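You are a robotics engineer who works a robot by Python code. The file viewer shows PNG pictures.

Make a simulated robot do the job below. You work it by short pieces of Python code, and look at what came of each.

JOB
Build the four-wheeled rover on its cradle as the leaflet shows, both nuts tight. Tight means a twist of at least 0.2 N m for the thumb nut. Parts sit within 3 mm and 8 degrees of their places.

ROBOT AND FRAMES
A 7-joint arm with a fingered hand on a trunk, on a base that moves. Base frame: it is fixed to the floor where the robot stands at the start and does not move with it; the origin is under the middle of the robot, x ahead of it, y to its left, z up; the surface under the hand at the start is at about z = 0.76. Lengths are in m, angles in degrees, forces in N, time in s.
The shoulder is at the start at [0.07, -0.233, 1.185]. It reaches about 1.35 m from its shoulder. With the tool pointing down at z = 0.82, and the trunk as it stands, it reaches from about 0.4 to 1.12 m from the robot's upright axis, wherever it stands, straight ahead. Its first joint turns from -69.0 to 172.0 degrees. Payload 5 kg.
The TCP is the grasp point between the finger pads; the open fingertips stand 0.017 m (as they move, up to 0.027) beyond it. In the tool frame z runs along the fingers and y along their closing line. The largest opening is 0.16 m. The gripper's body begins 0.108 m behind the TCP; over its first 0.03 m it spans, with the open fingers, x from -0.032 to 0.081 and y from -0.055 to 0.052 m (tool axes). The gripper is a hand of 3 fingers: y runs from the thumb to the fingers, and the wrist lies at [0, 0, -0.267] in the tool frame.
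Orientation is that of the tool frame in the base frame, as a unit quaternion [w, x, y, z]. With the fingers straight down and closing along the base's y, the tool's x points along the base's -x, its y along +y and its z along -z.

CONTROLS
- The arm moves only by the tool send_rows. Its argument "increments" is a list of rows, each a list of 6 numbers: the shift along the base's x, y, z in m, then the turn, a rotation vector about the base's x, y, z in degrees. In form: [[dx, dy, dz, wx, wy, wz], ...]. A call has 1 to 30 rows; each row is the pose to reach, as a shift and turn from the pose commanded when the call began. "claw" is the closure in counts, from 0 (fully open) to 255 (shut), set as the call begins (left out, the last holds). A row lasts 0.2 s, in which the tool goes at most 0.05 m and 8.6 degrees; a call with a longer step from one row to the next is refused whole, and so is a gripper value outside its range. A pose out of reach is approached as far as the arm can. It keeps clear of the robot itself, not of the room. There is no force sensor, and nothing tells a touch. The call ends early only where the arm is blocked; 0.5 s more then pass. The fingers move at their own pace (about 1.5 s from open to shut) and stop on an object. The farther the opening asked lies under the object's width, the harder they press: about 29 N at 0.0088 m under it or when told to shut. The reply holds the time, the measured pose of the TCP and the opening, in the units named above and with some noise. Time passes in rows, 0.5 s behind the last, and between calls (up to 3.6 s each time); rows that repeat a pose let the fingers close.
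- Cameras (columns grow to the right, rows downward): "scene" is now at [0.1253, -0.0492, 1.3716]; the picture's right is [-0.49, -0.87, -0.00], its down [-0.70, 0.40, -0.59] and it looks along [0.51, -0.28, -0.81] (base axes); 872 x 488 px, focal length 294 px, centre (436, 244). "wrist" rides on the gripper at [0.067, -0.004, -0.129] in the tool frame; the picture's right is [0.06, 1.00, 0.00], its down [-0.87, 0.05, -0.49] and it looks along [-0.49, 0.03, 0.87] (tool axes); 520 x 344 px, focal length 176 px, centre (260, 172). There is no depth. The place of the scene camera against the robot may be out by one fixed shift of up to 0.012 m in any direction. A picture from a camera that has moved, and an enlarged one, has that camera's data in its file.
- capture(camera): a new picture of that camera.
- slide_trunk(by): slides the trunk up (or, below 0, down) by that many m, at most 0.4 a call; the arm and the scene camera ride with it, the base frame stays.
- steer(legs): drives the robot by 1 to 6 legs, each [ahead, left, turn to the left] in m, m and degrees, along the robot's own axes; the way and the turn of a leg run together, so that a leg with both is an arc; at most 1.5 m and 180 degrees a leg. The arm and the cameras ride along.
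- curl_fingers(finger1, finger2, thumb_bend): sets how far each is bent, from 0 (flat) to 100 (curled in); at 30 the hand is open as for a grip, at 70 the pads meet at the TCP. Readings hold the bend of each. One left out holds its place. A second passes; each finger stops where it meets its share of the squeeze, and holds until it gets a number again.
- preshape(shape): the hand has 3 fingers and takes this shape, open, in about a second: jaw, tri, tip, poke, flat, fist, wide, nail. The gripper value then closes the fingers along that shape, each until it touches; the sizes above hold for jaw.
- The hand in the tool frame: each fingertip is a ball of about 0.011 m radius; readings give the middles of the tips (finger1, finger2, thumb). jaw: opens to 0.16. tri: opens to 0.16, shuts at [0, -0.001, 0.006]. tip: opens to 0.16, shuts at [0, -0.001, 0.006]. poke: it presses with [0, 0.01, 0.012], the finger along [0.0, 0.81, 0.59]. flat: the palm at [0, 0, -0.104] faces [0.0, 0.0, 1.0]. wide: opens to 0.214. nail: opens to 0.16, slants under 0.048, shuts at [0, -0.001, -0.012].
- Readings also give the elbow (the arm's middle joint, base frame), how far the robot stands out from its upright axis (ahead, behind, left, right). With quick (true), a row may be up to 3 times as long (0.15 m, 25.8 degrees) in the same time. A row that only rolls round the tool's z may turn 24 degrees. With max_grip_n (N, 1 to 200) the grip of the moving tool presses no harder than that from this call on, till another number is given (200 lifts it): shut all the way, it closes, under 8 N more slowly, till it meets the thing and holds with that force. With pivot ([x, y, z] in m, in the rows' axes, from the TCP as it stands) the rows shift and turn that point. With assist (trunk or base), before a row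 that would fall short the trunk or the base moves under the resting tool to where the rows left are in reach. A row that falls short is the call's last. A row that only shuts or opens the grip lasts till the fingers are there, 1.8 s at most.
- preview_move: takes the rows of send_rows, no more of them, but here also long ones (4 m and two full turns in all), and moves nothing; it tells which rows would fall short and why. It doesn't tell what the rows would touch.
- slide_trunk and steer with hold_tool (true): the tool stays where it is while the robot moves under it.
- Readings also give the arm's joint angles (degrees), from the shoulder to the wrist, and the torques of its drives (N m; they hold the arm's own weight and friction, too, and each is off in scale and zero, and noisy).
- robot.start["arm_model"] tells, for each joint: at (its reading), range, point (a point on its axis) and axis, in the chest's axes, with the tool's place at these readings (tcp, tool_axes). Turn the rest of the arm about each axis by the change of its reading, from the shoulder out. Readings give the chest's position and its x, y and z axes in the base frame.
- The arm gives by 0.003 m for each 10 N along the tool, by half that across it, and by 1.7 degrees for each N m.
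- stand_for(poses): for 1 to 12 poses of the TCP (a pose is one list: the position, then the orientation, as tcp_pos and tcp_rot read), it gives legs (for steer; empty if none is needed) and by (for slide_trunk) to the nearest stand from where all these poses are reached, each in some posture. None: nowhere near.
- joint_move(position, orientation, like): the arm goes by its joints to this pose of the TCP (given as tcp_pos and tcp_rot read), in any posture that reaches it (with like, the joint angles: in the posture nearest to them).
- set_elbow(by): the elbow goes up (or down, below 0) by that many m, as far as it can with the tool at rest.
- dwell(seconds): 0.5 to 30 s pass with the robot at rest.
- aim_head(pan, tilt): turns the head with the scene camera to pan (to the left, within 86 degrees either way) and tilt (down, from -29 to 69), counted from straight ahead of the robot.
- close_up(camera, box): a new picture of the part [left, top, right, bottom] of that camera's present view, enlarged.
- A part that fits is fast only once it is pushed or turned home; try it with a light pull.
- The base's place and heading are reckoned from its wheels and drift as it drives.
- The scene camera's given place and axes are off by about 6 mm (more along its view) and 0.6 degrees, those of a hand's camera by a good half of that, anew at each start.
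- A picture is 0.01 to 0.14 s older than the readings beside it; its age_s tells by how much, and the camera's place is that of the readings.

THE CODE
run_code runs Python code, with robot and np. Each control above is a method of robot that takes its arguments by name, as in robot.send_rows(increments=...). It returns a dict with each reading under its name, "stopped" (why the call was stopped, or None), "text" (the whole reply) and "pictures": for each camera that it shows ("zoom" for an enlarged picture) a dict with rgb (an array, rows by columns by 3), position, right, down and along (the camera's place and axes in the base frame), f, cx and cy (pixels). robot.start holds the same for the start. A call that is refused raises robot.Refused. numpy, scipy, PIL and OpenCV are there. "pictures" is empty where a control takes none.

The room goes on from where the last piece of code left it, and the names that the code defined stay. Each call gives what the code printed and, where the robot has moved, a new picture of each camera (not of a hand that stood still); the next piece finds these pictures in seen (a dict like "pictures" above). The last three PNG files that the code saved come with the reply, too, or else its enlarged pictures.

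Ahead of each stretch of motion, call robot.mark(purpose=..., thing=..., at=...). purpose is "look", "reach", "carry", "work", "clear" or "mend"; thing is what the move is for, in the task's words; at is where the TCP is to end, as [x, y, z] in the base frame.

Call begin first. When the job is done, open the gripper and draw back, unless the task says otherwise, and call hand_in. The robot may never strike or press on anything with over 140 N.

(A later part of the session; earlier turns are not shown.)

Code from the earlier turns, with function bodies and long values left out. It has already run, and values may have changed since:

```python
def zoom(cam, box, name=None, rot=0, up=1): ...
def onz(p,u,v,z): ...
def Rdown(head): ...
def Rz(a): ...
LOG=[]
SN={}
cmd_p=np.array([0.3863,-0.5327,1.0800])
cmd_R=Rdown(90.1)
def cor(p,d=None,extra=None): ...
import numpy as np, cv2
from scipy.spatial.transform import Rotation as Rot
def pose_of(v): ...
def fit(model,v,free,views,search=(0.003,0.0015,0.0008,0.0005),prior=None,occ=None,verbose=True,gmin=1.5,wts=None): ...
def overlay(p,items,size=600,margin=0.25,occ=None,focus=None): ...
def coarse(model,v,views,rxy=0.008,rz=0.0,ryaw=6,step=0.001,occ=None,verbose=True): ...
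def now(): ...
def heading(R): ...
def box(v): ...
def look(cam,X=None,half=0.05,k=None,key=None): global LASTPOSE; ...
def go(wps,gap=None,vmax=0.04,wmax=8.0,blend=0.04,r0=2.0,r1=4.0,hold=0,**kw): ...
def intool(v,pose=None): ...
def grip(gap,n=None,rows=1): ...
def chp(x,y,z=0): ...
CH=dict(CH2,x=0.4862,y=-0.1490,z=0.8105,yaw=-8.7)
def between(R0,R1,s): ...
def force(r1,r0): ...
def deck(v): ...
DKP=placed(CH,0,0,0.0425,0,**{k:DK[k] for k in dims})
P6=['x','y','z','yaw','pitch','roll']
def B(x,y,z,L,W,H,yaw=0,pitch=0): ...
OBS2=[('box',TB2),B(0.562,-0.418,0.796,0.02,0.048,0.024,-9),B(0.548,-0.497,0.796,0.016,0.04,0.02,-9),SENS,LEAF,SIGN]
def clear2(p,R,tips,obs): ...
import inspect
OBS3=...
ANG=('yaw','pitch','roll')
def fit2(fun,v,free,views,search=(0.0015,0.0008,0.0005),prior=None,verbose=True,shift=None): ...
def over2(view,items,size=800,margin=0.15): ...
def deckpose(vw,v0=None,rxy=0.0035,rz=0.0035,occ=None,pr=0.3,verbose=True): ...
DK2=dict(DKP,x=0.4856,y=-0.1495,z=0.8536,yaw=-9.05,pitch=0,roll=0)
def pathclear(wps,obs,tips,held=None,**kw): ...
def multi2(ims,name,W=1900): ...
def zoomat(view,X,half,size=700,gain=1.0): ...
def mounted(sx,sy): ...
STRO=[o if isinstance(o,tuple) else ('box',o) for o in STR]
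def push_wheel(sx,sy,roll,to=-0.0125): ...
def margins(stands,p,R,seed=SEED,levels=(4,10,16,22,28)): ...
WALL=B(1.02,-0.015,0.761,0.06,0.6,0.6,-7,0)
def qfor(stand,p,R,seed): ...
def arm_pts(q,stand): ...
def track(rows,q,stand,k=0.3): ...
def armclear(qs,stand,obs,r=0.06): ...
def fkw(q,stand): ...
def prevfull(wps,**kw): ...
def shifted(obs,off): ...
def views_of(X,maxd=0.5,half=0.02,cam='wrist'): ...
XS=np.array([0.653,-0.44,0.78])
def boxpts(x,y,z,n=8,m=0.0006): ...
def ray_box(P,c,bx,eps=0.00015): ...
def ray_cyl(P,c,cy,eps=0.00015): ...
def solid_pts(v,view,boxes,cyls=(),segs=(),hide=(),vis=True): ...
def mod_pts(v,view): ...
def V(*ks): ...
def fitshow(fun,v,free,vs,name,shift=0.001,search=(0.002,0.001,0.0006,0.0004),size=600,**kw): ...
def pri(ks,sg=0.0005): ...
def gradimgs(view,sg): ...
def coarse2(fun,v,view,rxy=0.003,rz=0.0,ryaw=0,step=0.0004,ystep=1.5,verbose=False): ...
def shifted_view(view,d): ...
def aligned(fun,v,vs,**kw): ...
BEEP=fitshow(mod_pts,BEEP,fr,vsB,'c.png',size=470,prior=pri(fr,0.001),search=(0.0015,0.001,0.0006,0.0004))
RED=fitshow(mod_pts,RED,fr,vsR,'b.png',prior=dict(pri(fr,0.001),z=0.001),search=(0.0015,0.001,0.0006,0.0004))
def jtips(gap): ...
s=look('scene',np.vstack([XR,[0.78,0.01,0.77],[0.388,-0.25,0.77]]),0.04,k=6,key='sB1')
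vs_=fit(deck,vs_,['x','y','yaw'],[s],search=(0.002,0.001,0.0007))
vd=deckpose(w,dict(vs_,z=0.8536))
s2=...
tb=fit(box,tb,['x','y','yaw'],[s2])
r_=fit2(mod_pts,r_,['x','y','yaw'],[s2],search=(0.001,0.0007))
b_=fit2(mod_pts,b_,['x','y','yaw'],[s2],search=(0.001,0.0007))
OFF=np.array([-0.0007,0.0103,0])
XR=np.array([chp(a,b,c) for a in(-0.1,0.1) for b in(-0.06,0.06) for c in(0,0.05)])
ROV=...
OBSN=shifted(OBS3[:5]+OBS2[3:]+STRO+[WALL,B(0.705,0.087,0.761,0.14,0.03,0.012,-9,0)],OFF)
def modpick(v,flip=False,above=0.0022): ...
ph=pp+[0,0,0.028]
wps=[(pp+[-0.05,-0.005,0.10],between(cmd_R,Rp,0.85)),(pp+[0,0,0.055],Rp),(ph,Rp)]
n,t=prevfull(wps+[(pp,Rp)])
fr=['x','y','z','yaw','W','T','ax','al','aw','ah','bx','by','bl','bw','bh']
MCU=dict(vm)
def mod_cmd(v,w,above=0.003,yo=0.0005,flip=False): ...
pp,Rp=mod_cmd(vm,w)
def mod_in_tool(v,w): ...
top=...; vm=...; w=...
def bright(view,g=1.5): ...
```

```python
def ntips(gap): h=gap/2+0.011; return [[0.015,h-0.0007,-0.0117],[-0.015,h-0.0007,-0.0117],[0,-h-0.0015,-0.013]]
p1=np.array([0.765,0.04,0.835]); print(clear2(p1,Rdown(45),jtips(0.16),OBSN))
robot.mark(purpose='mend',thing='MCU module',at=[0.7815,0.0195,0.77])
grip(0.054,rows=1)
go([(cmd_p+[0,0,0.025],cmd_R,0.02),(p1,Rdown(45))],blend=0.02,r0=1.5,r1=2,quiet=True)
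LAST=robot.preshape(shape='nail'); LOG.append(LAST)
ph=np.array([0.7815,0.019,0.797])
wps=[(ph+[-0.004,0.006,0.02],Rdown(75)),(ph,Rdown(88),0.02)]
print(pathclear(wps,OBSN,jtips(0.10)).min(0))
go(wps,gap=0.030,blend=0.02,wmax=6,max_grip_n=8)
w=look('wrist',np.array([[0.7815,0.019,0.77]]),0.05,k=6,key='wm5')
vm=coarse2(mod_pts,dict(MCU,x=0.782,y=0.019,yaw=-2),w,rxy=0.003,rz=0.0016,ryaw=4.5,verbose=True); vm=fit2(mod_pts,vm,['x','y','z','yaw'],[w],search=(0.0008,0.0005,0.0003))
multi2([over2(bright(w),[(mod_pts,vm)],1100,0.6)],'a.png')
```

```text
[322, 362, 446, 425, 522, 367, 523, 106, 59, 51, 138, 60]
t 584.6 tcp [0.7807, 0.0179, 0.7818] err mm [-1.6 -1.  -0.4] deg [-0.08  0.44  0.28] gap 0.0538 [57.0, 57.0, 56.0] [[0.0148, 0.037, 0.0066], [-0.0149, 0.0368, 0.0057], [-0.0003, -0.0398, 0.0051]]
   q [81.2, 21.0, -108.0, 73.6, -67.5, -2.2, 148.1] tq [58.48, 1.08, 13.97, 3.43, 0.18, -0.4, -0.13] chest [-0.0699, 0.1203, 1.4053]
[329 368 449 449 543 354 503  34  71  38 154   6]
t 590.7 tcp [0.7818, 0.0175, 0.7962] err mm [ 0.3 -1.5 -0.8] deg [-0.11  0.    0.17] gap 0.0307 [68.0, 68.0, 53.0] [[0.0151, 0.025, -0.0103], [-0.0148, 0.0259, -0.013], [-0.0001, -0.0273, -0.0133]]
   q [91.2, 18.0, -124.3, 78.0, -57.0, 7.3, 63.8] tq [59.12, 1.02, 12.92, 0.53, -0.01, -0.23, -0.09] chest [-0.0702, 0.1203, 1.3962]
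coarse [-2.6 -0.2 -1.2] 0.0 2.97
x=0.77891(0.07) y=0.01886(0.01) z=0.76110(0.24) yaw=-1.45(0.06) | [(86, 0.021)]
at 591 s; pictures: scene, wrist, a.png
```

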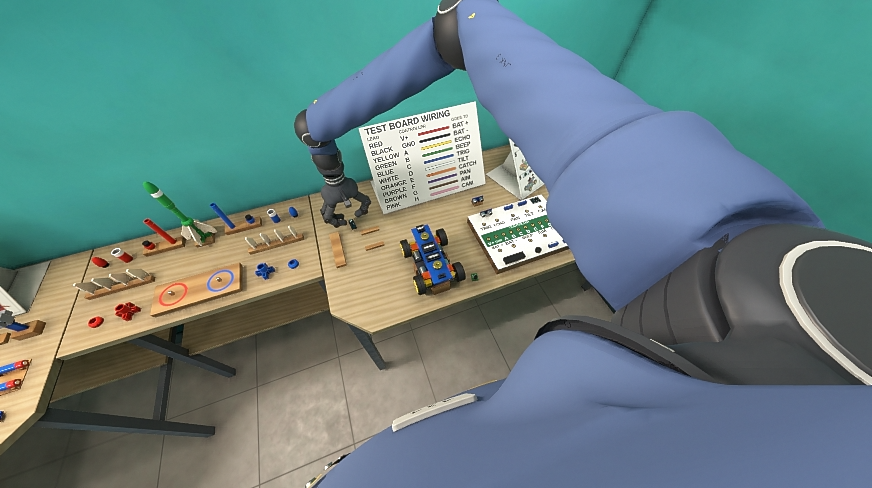

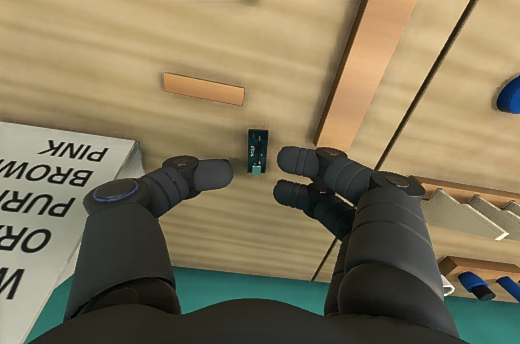

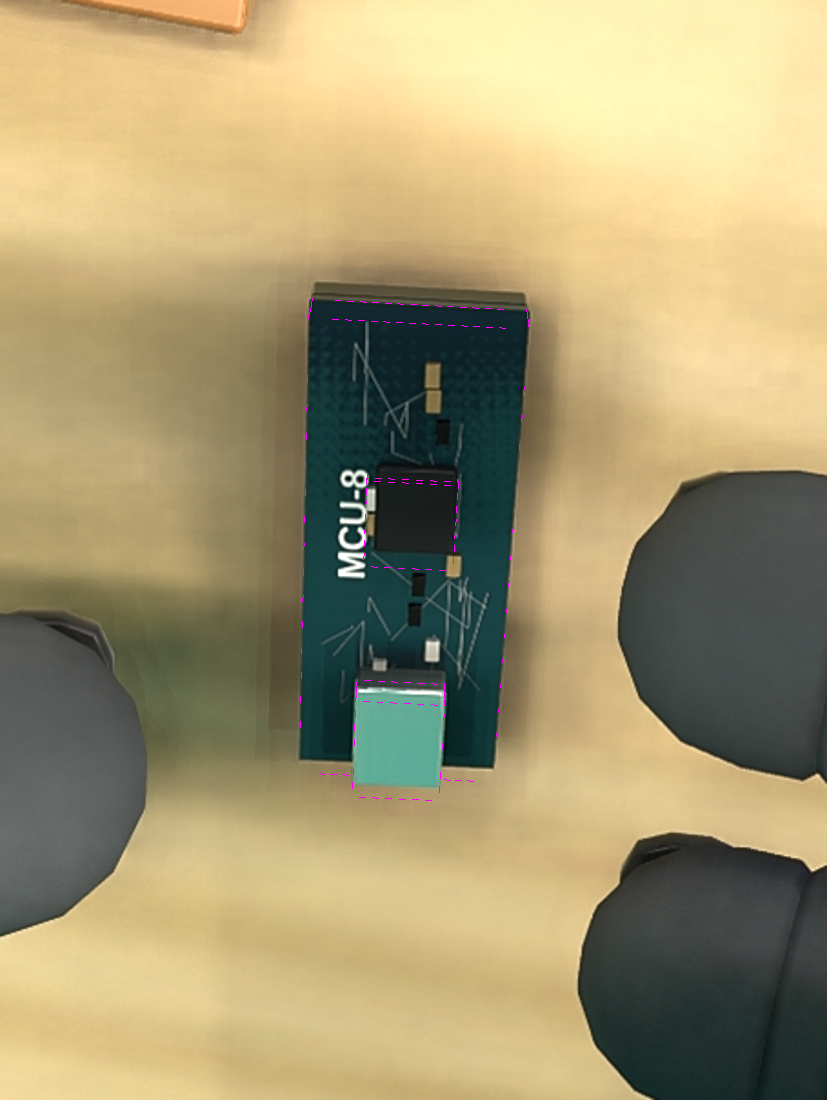

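```python
vm=coarse2(mod_pts,dict(vm,x=vm['x']-0.0012),w,rxy=0.002,rz=0.001,step=0.0002,verbose=True); vm=fit2(mod_pts,vm,['x','y','z','yaw'],[w],search=(0.0005,0.0003))
w2=look('wrist',np.array([[0.70,0.1,0.77],[0.77,0.09,0.77],[0.64,0.1,0.77]]),0.04,k=4)
bk=fit(box,coarse(box,OBSN[-1][1],[w2],rxy=0.008,ryaw=0),['x','y','yaw','L','W','H'],[w2])
def nailpick(v,depth=0.0026,side=1,xo=0.0):
    """long-side nail pinch; nail tips 'depth' under the board's top"""
    R=Rdown(v['yaw']+90*side); return np.array([v['x'],v['y'],v['z']+v['hp']+v['T']-depth-0.0005])-R[:,0]*xo,R
p,R=nailpick(vm); print(p,clear2(p,R,ntips(0.03),[('box',bk)]+OBSN[7:10]))
multi2([over2(bright(w),[(mod_pts,vm)],800,0.3),overlay(w2,[(box,bk)],size=800)],'a.png')
```

```text
coarse [-0.4  0.   0.4] 0 4.03
x=0.77728(0.04) y=0.01888(0.01) z=0.76147(0.10) yaw=-1.44(0.06) | [(132, 0.032)] 
coarse [5. 0. 0.] 0 3.86
x=0.4693(0.00) y=0.1354(0.00) yaw=-8.76(0.00) L=0.0330(0.00) W=0.0301(0.00) H=0.0120(0.00) | n,med mm []
[0.7773 0.0189 0.7696] [260, 34, 88, 32]
at 591 s; pictures: a.png
```

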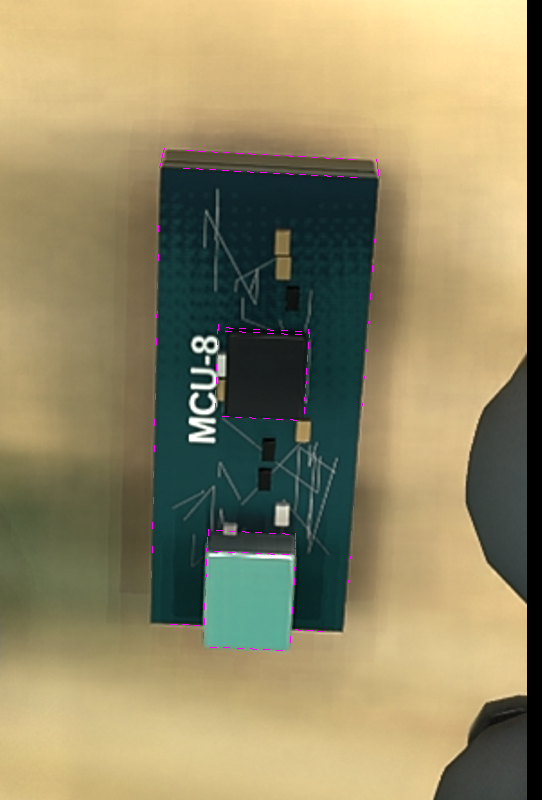

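```python
wr=cor(dict(zoom('wrist',[0,0,520,344]),cam='wrist'))
c1,c2,c3=[onz(wr,u,v,0.773) for u,v in [(318,141),(384,1),(415,1)]]; print(c1,c2,c3)
e=(c2-c1)/np.linalg.norm(c2-c1); nn=np.array([e[1],-e[0],0]); nn*=np.sign(nn[1]); wd=(c3-c2)@nn; cc=c1+e*0.07+nn*wd/2
OBSN[-1]=B(cc[0],cc[1],0.761,0.14,wd,0.012,np.degrees(np.arctan2(-e[1],-e[0])),0); print(OBSN[-1])
print(clear2(p,R,ntips(0.03),OBSN[-1:]))
multi2([overlay(w2,[(box,OBSN[-1][1])],size=800)],'a.png')
```

```text
[0.7634 0.0738 0.773 ] [0.668  0.0986 0.773 ] [0.6674 0.1187 0.773 ]
('box', {'x': np.float64(0.6980738749891614), 'y': np.float64(0.10077779991287077), 'z': 0.761, 'L': 0.14, 'W': np.float64(0.019264646443164387), 'H': 0.012, 'yaw': np.float64(-14.566855562270613), 'pitch': 0, 'roll': 0})
[8]
at 591 s; pictures: a.png
```

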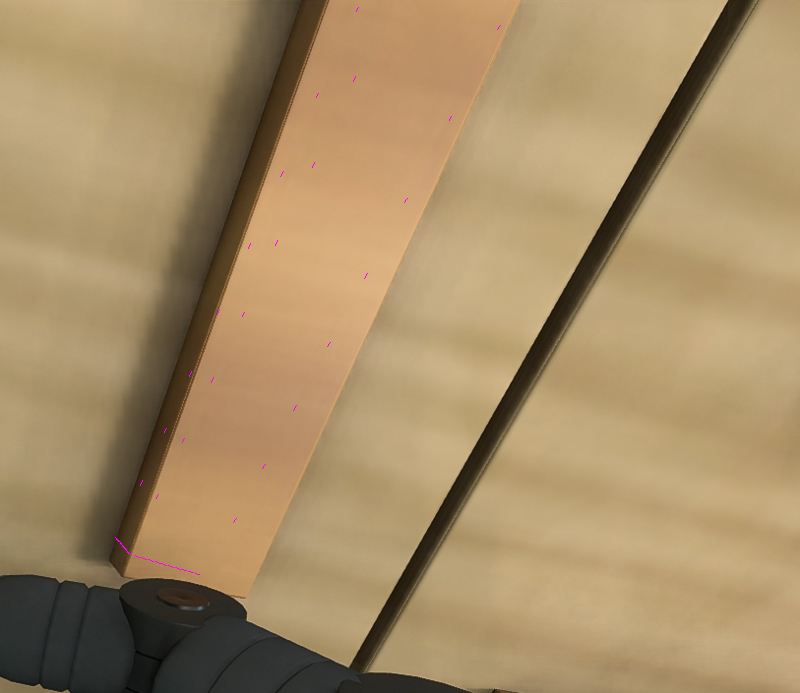

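```python
def rel_cmd(p,R,w): return cmd_p+(p-w['tool'][0]),R@w['tool'][1].T@cmd_R
p,R=nailpick(vm,0.0034); p=p+R[:,1]*0.0008; pp,Rp=rel_cmd(p,R,w); print(pp)
robot.mark(purpose='reach',thing='MCU module',at=pp.tolist())
go([(pp+[0,0,0.01],Rp,0.012),(pp,Rp,0.007)],gap=0.024,r0=1.5,r1=2,blend=0.01)
def modfit(v,w,free=('x','y','z','yaw'),rxy=0.002,rz=0.0016,ryaw=0,fun=None,pr=2):
    fun=fun or mod_pts
    v=coarse2(fun,v,w,rxy=rxy,rz=rz,ryaw=ryaw,step=0.0003); return fit2(fun,v,list(free),[w],search=(0.0006,0.0004,0.0003),prior=dict(pitch=pr,roll=pr) if 'pitch' in free else None)
def mod_in_tool(v,w):
    p,R=intool(v,w['tool']); top=p+R[:,2]*(v['hp']+v['T']); Ms=[np.array([[0,1,0],[1,0,0],[0,0,-1.]])@Rz(a) for a in(0,90,180,270)]; M=max(Ms,key=lambda M:np.trace(R@M.T))
    print('board top centre in tool mm',(top*1000).round(2),'turn about tool xyz',np.degrees(Rot.from_matrix(R@M.T).as_rotvec()).round(2)); return p,R,top
w=look('wrist',np.array([[vm['x'],vm['y'],0.77]]),0.045,k=6,key='wm6'); vm=modfit(vm,w); _,_,top=mod_in_tool(vm,w)
multi2([over2(bright(w),[(mod_pts,vm)],1000,0.5)],'a.png')
```

```text
[0.7785 0.0198 0.7694]
t 592.1 tcp [0.7784, 0.0191, 0.7682] err mm [-0.1 -0.7 -1.2] deg [-0.26  0.06 -0.07] gap 0.023 [70.0, 70.0, 55.0] [[0.0151, 0.0219, -0.0105], [-0.0157, 0.022, -0.0129], [0.0004, -0.0236, -0.0132]]
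   q [89.1, 17.5, -124.5, 76.5, -55.9, 6.4, 62.7] tq [58.42, 1.02, 12.67, 0.59, 0.21, -0.34, -0.17] chest [-0.0702, 0.1203, 1.3962]
x=0.77829(0.04) y=0.02084(0.01) z=0.76074(0.08) yaw=-1.33(0.06) | [(135, 0.041)] 
board top centre in tool mm [-0.4  -0.85 -3.71] turn about tool xyz [-0.14  0.01 -0.1 ]
at 592 s; pictures: scene, wrist, a.png
```

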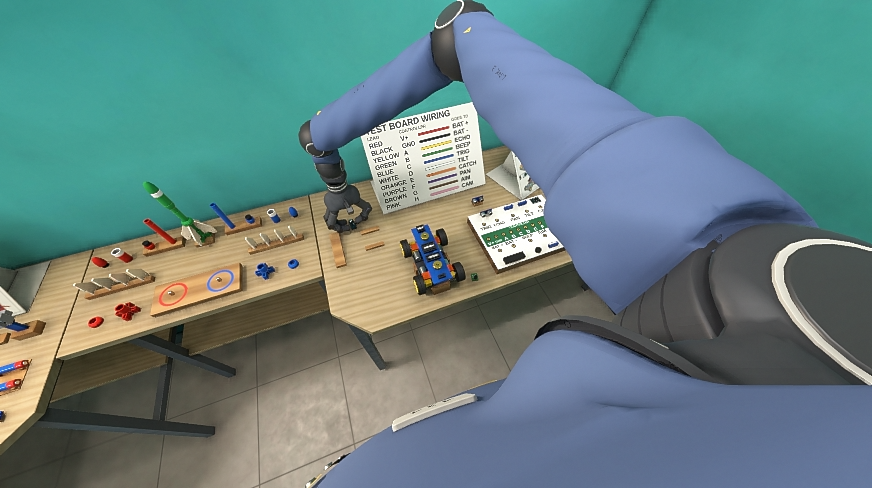

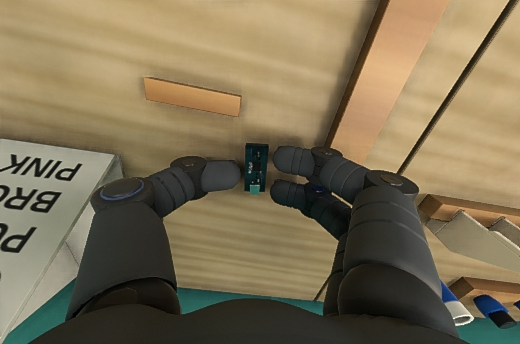

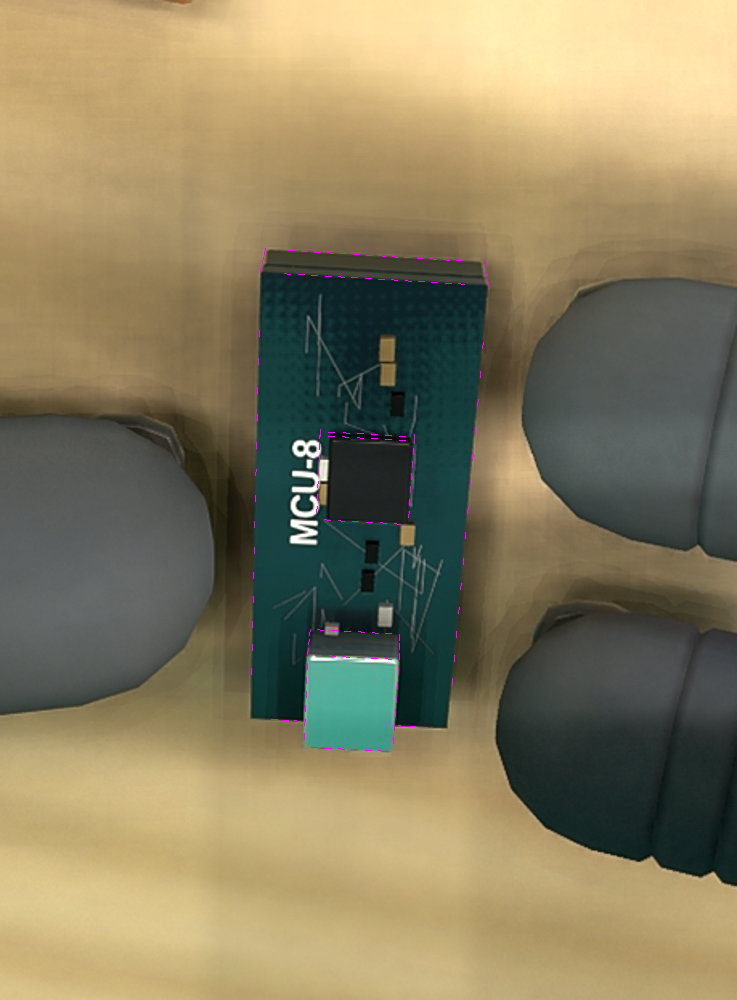

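```python
R0=LAST
grip(0.002,8,rows=3)
print(force(LAST,R0)[:3])
w=look('wrist',np.array([[vm['x'],vm['y'],0.77]]),0.045,k=6,key='wm7'); vm=modfit(vm,w,P6); pw,Rw,top=mod_in_tool(vm,w)
multi2([over2(bright(w),[(mod_pts,vm)],1000,0.5)],'a.png')
```

```text
t 593.7 tcp [0.7787, 0.0189, 0.7684] err mm [ 0.2 -0.9 -1. ] deg [-0.26  0.06 -0.07] gap 0.0098 [73.0, 73.0, 58.0] [[0.0148, 0.0149, -0.0108], [-0.0154, 0.0146, -0.0123], [0.0002, -0.0191, -0.0129]]
   q [89.1, 17.5, -124.5, 76.5, -55.9, 6.4, 62.7] tq [58.71, 0.48, 12.0, 0.31, 0.18, -0.28, -0.11] chest [-0.0702, 0.1203, 1.3962]
[-0.19  0.1   0.38]
x=0.77857(0.11) y=0.01980(0.12) z=0.76125(0.15) yaw=-1.24(0.13) pitch=-0.85(0.19) roll=0.48(0.55) | [(102, 0.026)] 
board top centre in tool mm [-0.31 -1.88 -3.9 ] turn about tool xyz [-0.63 -0.83 -0.21]
at 594 s; pictures: scene, wrist, a.png
```

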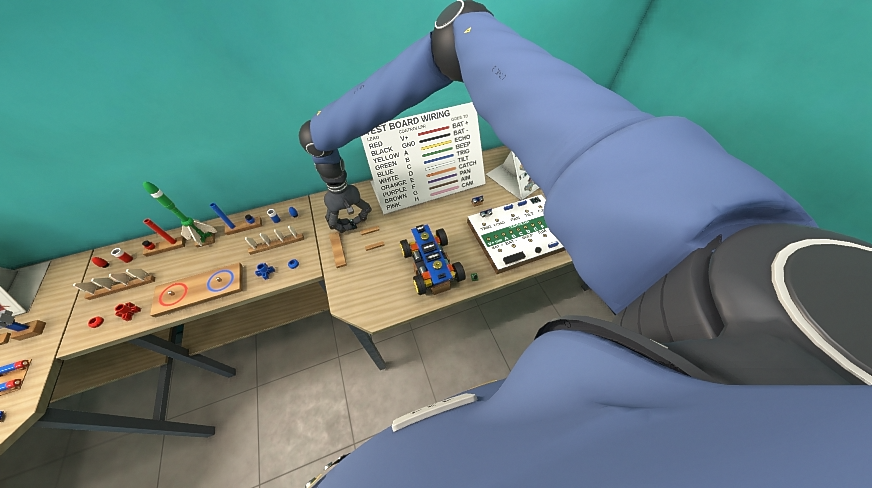

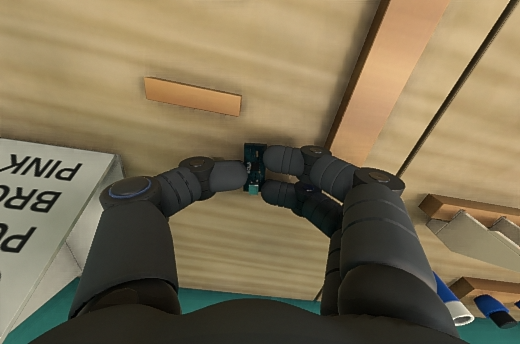

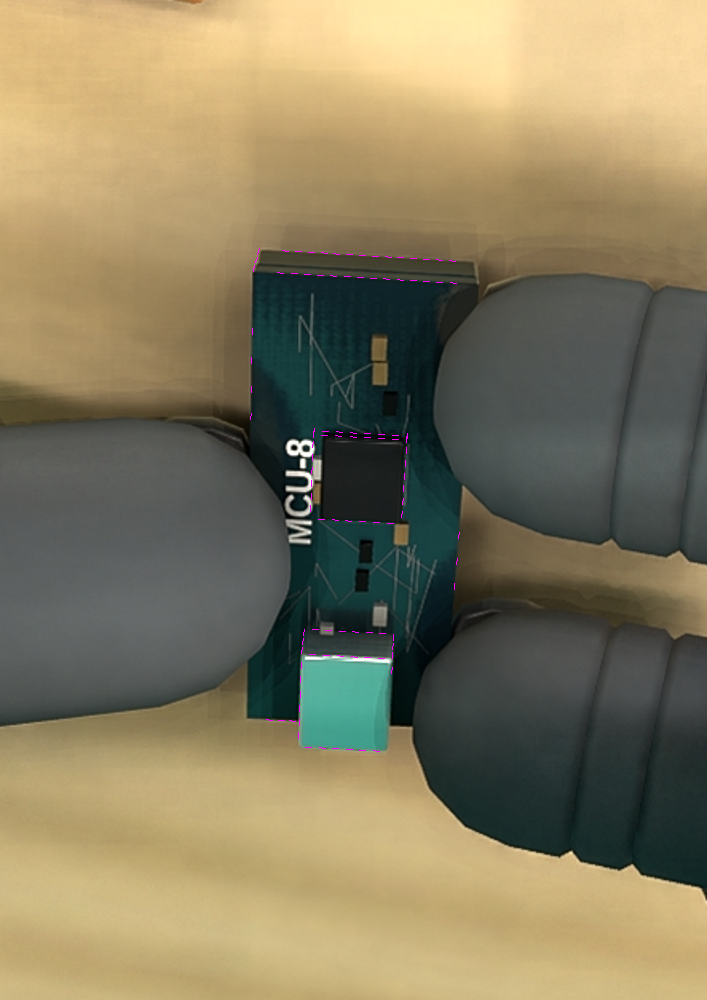

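```python
SOCK={'m':DKP['mx'],'r':DKP['rx'],'b':DKP['bx'],'s':DKP['sx']}; ZS=DKP['T']+DKP['mh']; print(SOCK,ZS,DKP['T']+DKP['sh'])
def mod_goal(pw,Rw,vdk,k,dz,dx=0,dy=0,yaw=90,level=False):
    """tool pose that puts the module's pin tips dz over the socket's top"""
    c,Rd=pose_of(vdk); Rm=(Rz(vdk['yaw']) if level else Rd)@Rz(yaw); R=Rm@Rw.T
    return c+Rd@np.array([SOCK[k]+dx,dy,ZS+dz])-R@pw,R
def pose2v(v,p,R): return dict(v,**dict(zip('xyz',p)),**dict(zip(ANG,Rot.from_matrix(R).as_euler('ZYX',degrees=True))))
def modshot(k,M,key=None,fun=None,yaw=90,rxy=0.0012,rz=0.001,scene=False,extra=(),held=True,size=900):
    global w,vm,vd,pw,Rw,s
    fun=fun or mod_pts
    w=look('wrist',np.array([chp(a,b,0.05) for a in(-0.1,0.104) for b in(-0.03,0.03)]+[now()[0]]),0.02,k=6,key=key); tp,tR=w['tool']
    if held:
        vm=modfit(pose2v(M,tp+tR@pw,tR@Rw),w,P6,rxy=rxy,rz=rz,fun=fun); pw,Rw,top=mod_in_tool(vm,w)
    p,R=pose_of(vm); cover=[(p+R@np.array([x,y,M['hp']+0.003]),0.007) for x in np.linspace(-M['L']/2+0.004,M['L']/2-0.004,6) for y in np.linspace(-M['W']/2+0.004,M['W']/2-0.004,4)]
    w2=dict(w,sph=w['sph']+cover+list(extra)); vd=deckpose(w2,DK2,rxy=0.003,rz=0.003)
    if not held:
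        c,Rd=pose_of(vd); vm=modfit(pose2v(M,c+Rd@[SOCK[k],0,ZS-M['hp']+0.0005],Rd@Rz(yaw)),w,P6,rxy=rxy,rz=0.002,fun=fun); p,R=pose_of(vm)
    c,Rd=pose_of(vd); d=Rd.T@(p-c)-[SOCK[k],0,ZS]; e=np.degrees(Rot.from_matrix(Rd.T@R@Rz(-yaw)).as_rotvec())
    print('pin tips from socket mm',(d*1000).round(2),'turn about deck xyz',e.round(2),'| board gap %.2f'%((d[2]+M['hp'])*1000))
    ims=[overlay(w2,[(deck,vd)],size=size,margin=0.05),over2(bright(w),[(fun,vm)],750,0.45)]
    if scene: s=look('scene',np.array([chp(SOCK[k],0,0.06)]),0.06,k=6); ims.append(zoomat(s,chp(SOCK[k],0,0.06),0.05,600,1.3))
    multi2(ims,'a.png'); return d,e
pm,Rm=mod_goal(pw,Rw,DK2,'m',0.008); print(pm,heading(Rm))
wps=[(cmd_p+[0,0,0.02],cmd_R,0.012),(cmd_p+[-0.01,-0.005,0.08],between(cmd_R,Rm,0.1)),(np.array([0.66,-0.04,0.915]),between(cmd_R,Rm,0.5)),(pm+[0.02,0.005,0.04],Rm),(pm,Rm,0.02)]
print(pathclear(wps,ROV[:2]+OBSN,LAST['fingertips']).min(0)); n,t=prevfull(wps); print(t)
if 'every' in t:
    robot.mark(purpose='carry',thing='MCU module',at=pm.tolist())
    go(wps); d,e=modshot('m',MCU,key='wm8',scene=True)
```

```text
{'m': -0.020078838630242322, 'r': 0.015912163010348923, 'b': 0.09095754951915964, 's': -0.08762119065398892} 0.012854702544076602 0.012994772848790513
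[ 0.4626 -0.1365  0.8816] 171.19316821472898
[ 48   8 184 245 321 205 311 298 415  42  87  30 170  14]
every row is in reach
t 597.8 tcp [0.4614, -0.1375, 0.8811] err mm [-1.2 -1.  -0.5] deg [-0.09  0.09  0.21] gap 0.009 [73.0, 73.0, 58.0] [[0.0148, 0.0149, -0.0108], [-0.0154, 0.0153, -0.0113], [0.0002, -0.0191, -0.0129]]
   q [98.7, 47.5, -124.7, 129.1, -65.0, -13.4, -4.3] tq [38.5, -2.75, 11.67, 5.83, 0.12, -0.19, -0.21] chest [-0.0722, 0.1178, 1.3935]
x=0.46225(0.11) y=-0.13797(0.12) z=0.87317(0.17) yaw=81.41(0.13) pitch=1.58(0.21) roll=-1.46(0.54) | [(107, 0.043)] 
board top centre in tool mm [-0.08 -1.84 -4.15] turn about tool xyz [ 0.96  0.62 -0.17]
x=0.4838(0.04) y=-0.1390(0.03) z=0.8523(0.11) yaw=-8.50(0.02) pitch=-0.19(0.07) roll=0.05(0.19) | n,med mm [(246, 0.02)]
pin tips from socket mm [-1.3  -2.13  8.11] turn about deck xyz [-1.63 -1.26 -0.07] | board gap 14.11
at 598 s; pictures: scene, wrist, a.png
```

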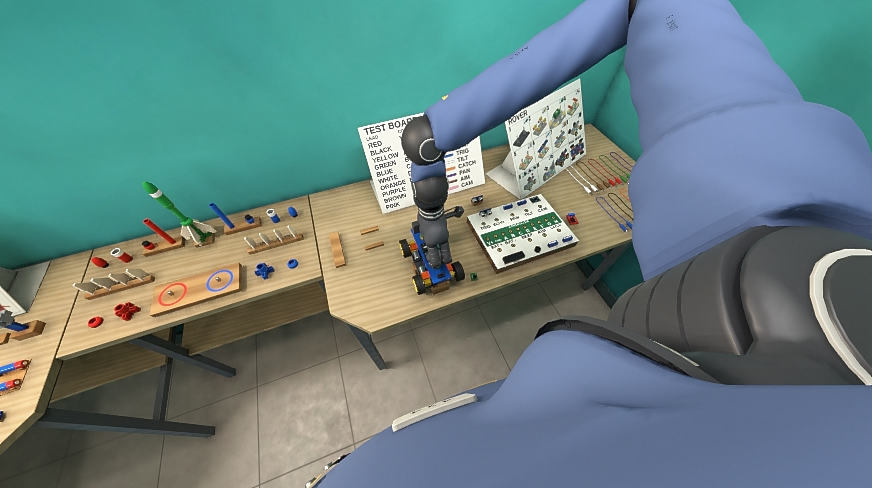

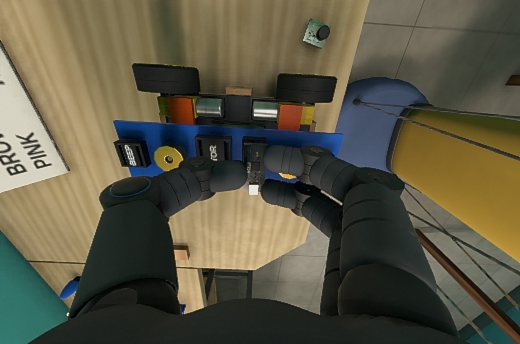

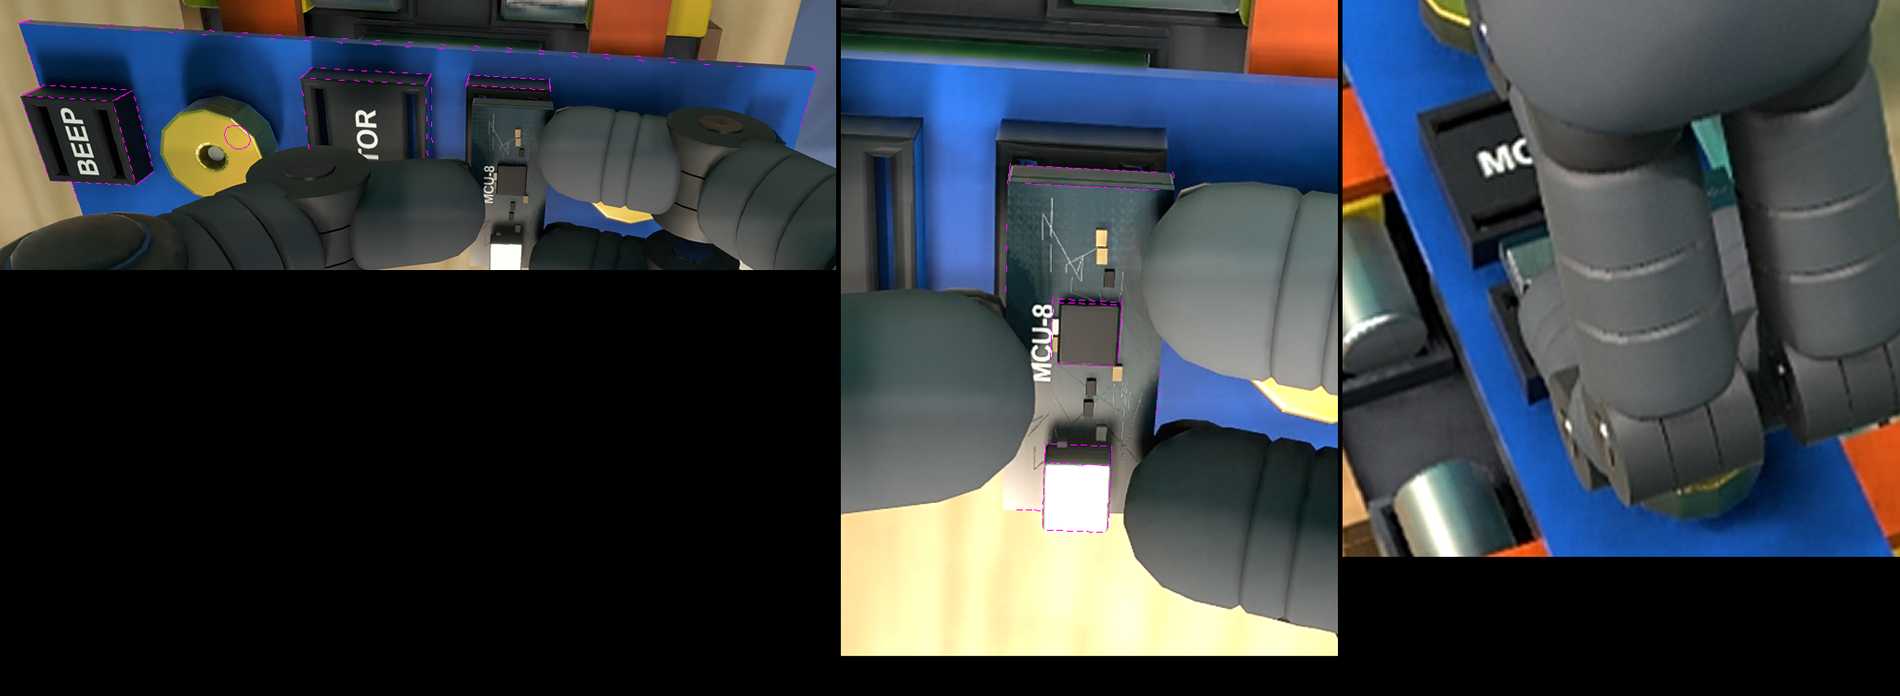

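```python
def relevel(M):
    global pw,Rw
    top=pw+Rw[:,2]*(M['hp']+M['T']); ex=Rw[:,0].copy(); ex[2]=0; ex/=np.linalg.norm(ex); ez=np.array([0,0,-1.]); Rw=np.stack([ex,np.cross(ez,ex),ez],1); pw=top-ez*(M['hp']+M['T'])
def mod_cmd2(k,dz,**kw):
    p,R=mod_goal(pw,Rw,vd,k,dz,level=True,**kw); return rel_cmd(p,R,w)
relevel(MCU)
p,R=mod_cmd2('m',0.0028); print((p-cmd_p)*1000,np.degrees(Rot.from_matrix(R@cmd_R.T).as_rotvec()))
go([(p,R,0.004)],r0=1,r1=1.5,quiet=True); R0=LAST
d,e=modshot('m',MCU)
```

```text
[ 1.8268  1.6341 -5.2828] [1.0177 0.3454 0.0811]
x=0.46530(0.11) y=-0.13561(0.13) z=0.86954(0.18) yaw=81.29(0.13) pitch=0.35(0.23) roll=-0.38(0.56) | [(103, 0.068)] 
board top centre in tool mm [-0.1  -1.87 -4.08] turn about tool xyz [ 0.31  0.39 -0.01]
x=0.4844(0.04) y=-0.1392(0.03) z=0.8538(0.10) yaw=-8.45(0.02) pitch=-0.11(0.06) roll=0.01(0.18) | n,med mm [(252, 0.03)]
pin tips from socket mm [0.64 0.76 2.9 ] turn about deck xyz [-0.36 -0.27 -0.26] | board gap 8.90
at 599 s; pictures: scene, wrist, a.png
```

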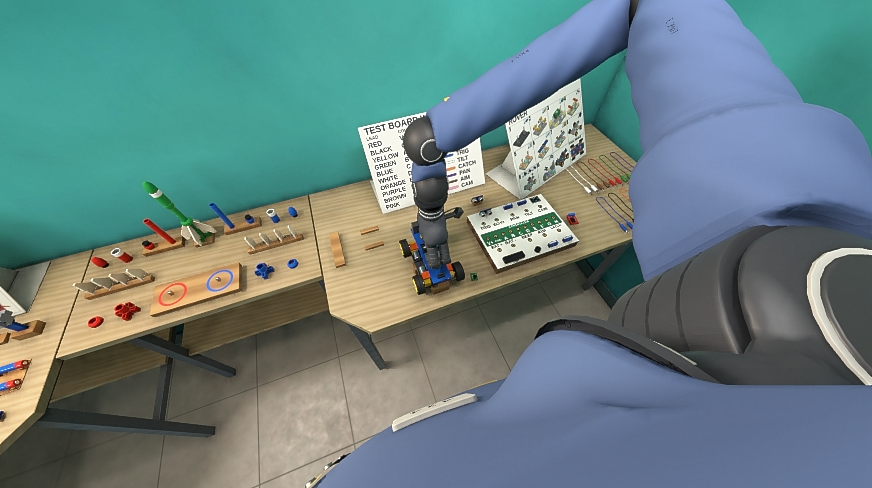

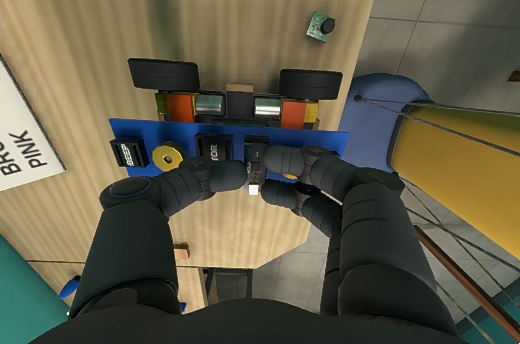

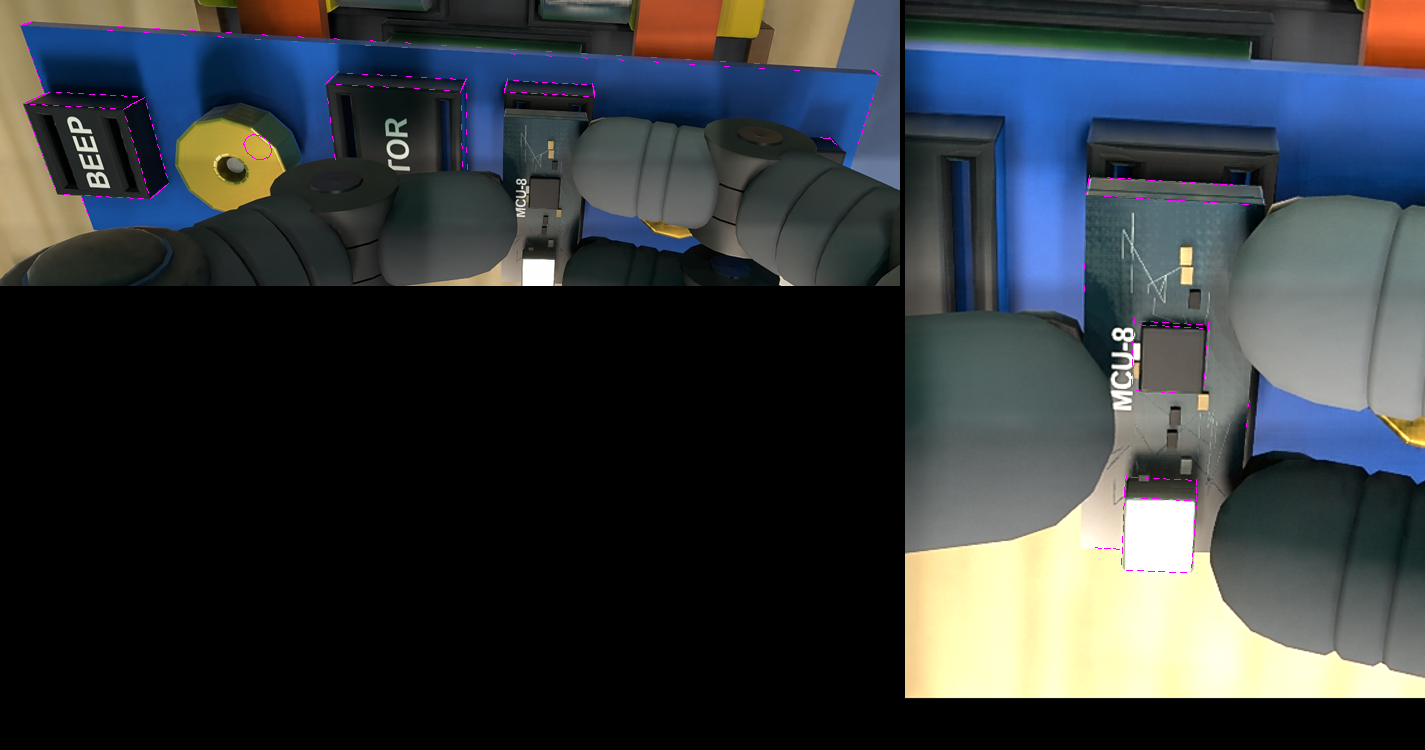

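```python
p1,R=mod_cmd2('m',0.0012,dx=0.0001,dy=0.0001); p2,_=mod_cmd2('m',-0.0058,dx=0.0001,dy=0.0001)
robot.mark(purpose='work',thing='MCU module',at=p2.tolist())
go([(p1,cmd_R,0.0015),(p2,cmd_R,0.002)],r0=1,r1=1.5,blend=0.005); print('force',force(LAST,R0)[:3])
d,e=modshot('m',MCU)
```

```text
t 600.1 tcp [0.4634, -0.1366, 0.8717] err mm [-0.4 -1.1  4.1] deg [-0.04 -0.1   0.13] gap 0.0099 [73.0, 73.0, 58.0] [[0.0148, 0.0149, -0.0108], [-0.0151, 0.0151, -0.0115], [0.0002, -0.0184, -0.0136]]
   q [97.4, 48.0, -124.6, 128.0, -63.6, -13.7, -6.1] tq [35.52, -2.76, 10.17, 3.76, 0.55, -1.04, -0.12] chest [-0.0725, 0.118, 1.3955]
force [-2.74 -0.85  8.24]
x=0.46338(0.11) y=-0.13701(0.12) z=0.86443(0.17) yaw=81.14(0.12) pitch=-0.75(0.23) roll=0.93(0.54) | [(108, 0.075)] 
board top centre in tool mm [-0.12 -1.81 -4.5 ] turn about tool xyz [-0.99 -0.66  0.09]
x=0.4835(0.04) y=-0.1399(0.04) z=0.8537(0.10) yaw=-8.56(0.02) pitch=-0.07(0.06) roll=0.06(0.19) | n,med mm [(237, 0.04)]
pin tips from socket mm [-0.19 -0.16 -2.12] turn about deck xyz [ 0.7   1.   -0.29] | board gap 3.88
at 600 s; pictures: scene, wrist, a.png
```

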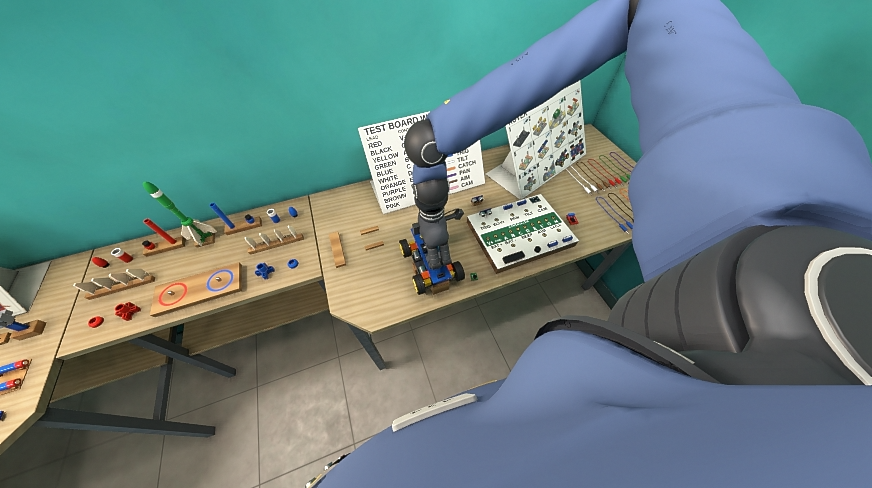

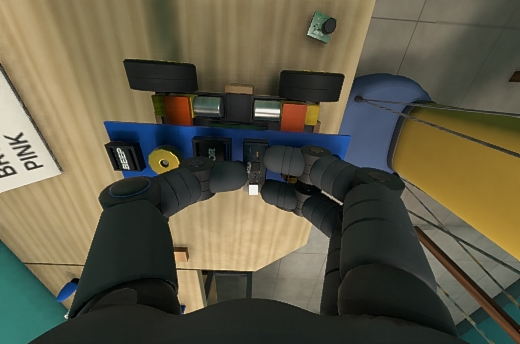

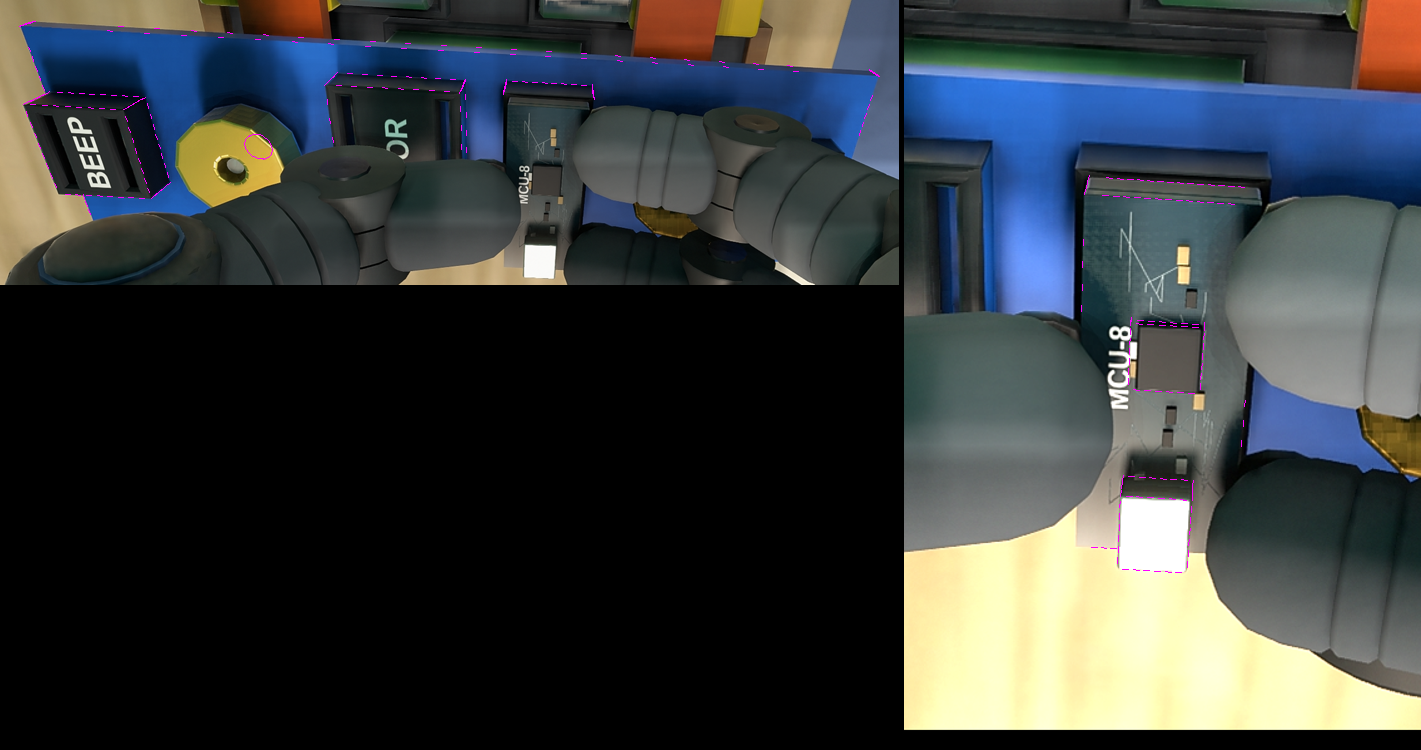

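```python
go([(cmd_p+[0.0004,0.0,-0.0025],Rz(0.3)@cmd_R,0.0012)],r0=1,r1=1,gap=0.001,max_grip_n=13); print('force',force(LAST,R0)[:3])
d,e=modshot('m',MCU,scene=True)
```

```text
t 601.2 tcp [0.4631, -0.1372, 0.8686] err mm [-1.1 -1.7  3.5] deg [ 0.04 -0.03  0.24] gap 0.0095 [73.0, 73.0, 58.0] [[0.0147, 0.0152, -0.0119], [-0.0149, 0.0135, -0.0125], [0.0003, -0.0186, -0.0125]]
   q [97.2, 48.1, -124.6, 127.9, -63.5, -13.9, -6.7] tq [34.88, -1.7, 9.25, 4.05, -0.2, -0.84, -0.19] chest [-0.0723, 0.1182, 1.3954]
force [-1.52  1.05  7.78]
x=0.46343(0.12) y=-0.13646(0.12) z=0.86229(0.16) yaw=81.62(0.12) pitch=-0.80(0.23) roll=1.32(0.57) | [(104, 0.062)] 
board top centre in tool mm [-0.27 -1.99 -4.18] turn about tool xyz [-1.49 -0.73  0.22]
x=0.4833(0.04) y=-0.1394(0.04) z=0.8546(0.10) yaw=-8.04(0.02) pitch=-0.06(0.06) roll=0.18(0.21) | n,med mm [(234, 0.03)]
pin tips from socket mm [ 0.01  0.19 -5.15] turn about deck xyz [ 0.63  1.37 -0.33] | board gap 0.85
at 601 s; pictures: scene, wrist, a.png
```

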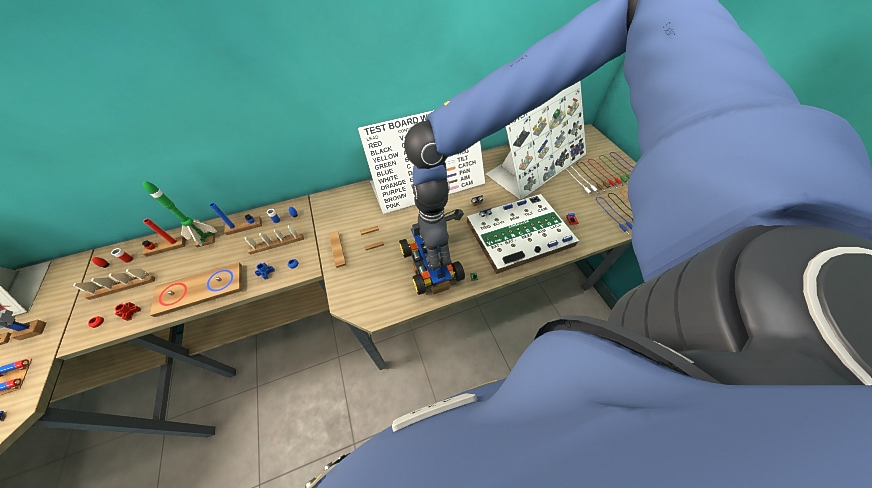

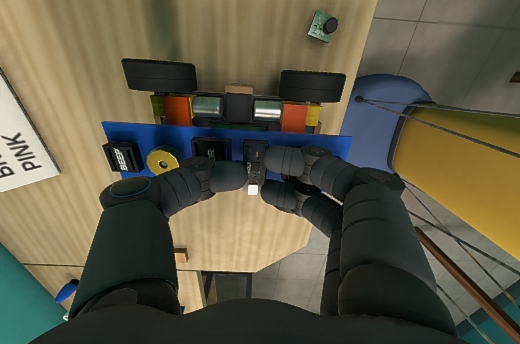

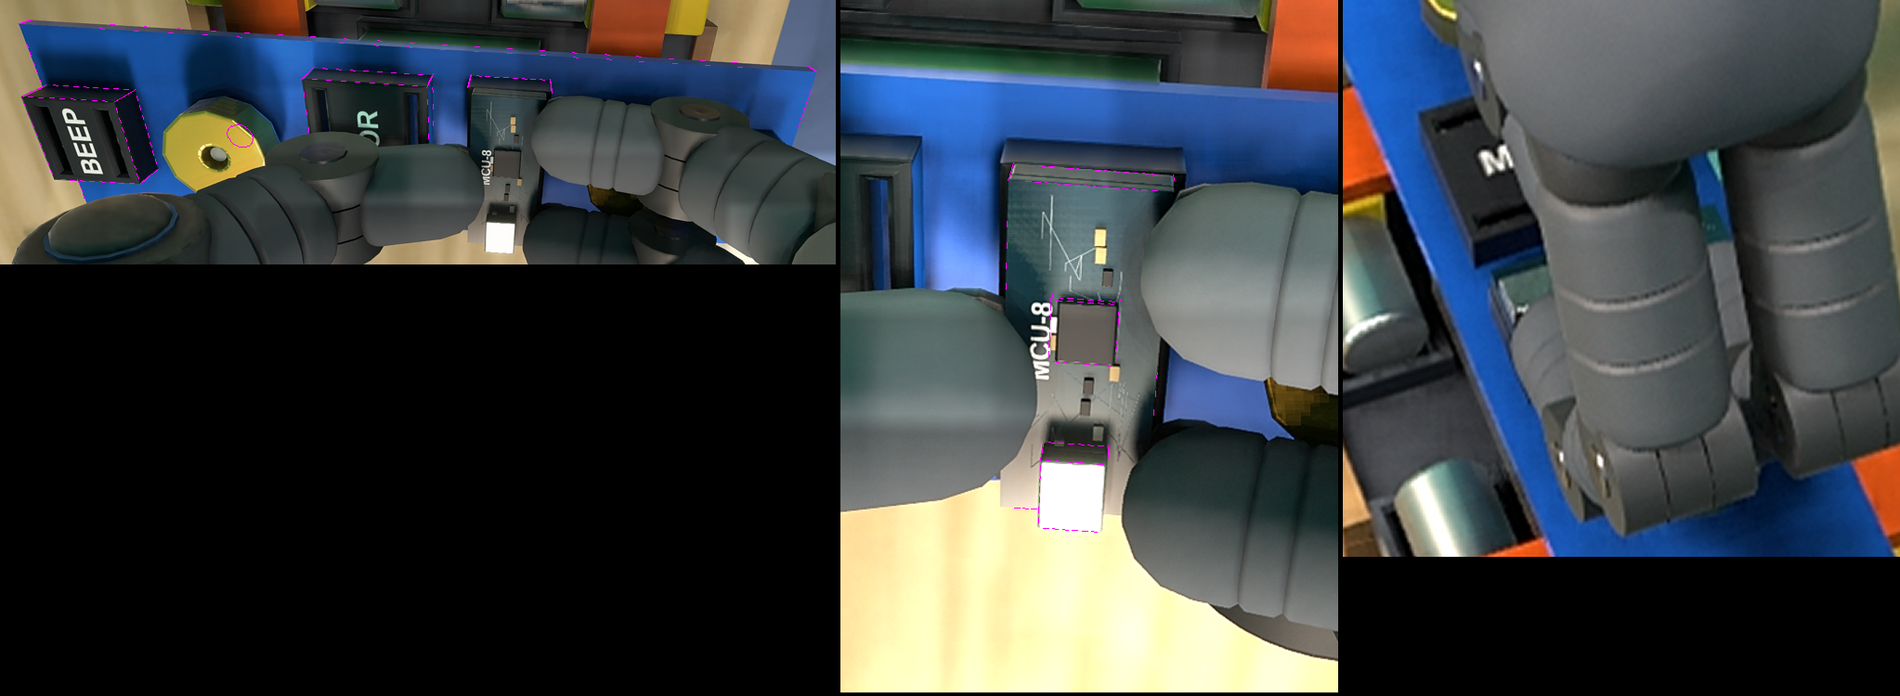

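```python
go([(cmd_p+[0.0003,0.0003,-0.0035],cmd_R,0.0015)],r0=1,r1=1); print('force',force(LAST,R0)[:3])
d,e=modshot('m',MCU)
```

```text
t 602.0 tcp [0.4647, -0.1362, 0.8666] err mm [ 0.2 -1.   5. ] deg [-0.28 -0.    0.32] gap 0.0101 [73.0, 73.0, 58.0] [[0.0147, 0.0152, -0.0119], [-0.0147, 0.0146, -0.0122], [0.0003, -0.0186, -0.0125]]
   q [97.1, 47.9, -124.6, 127.7, -63.6, -13.9, -6.8] tq [30.74, -2.37, 7.54, 3.25, 1.15, -0.94, -0.12] chest [-0.073, 0.1181, 1.3956]
force [-2.75 -2.17 18.22]
x=0.46495(0.11) y=-0.13552(0.12) z=0.85995(0.17) yaw=81.62(0.12) pitch=-0.20(0.21) roll=0.84(0.53) | [(105, 0.05)] 
board top centre in tool mm [-0.28 -1.7  -4.44] turn about tool xyz [-0.91 -0.12  0.1 ]
x=0.4849(0.04) y=-0.1387(0.04) z=0.8527(0.10) yaw=-8.65(0.02) pitch=-0.04(0.06) roll=0.22(0.22) | n,med mm [(234, 0.04)]
pin tips from socket mm [-0.14  0.14 -5.63] turn about deck xyz [-0.02  0.88  0.26] | board gap 0.37
at 602 s; pictures: scene, wrist, a.png
```

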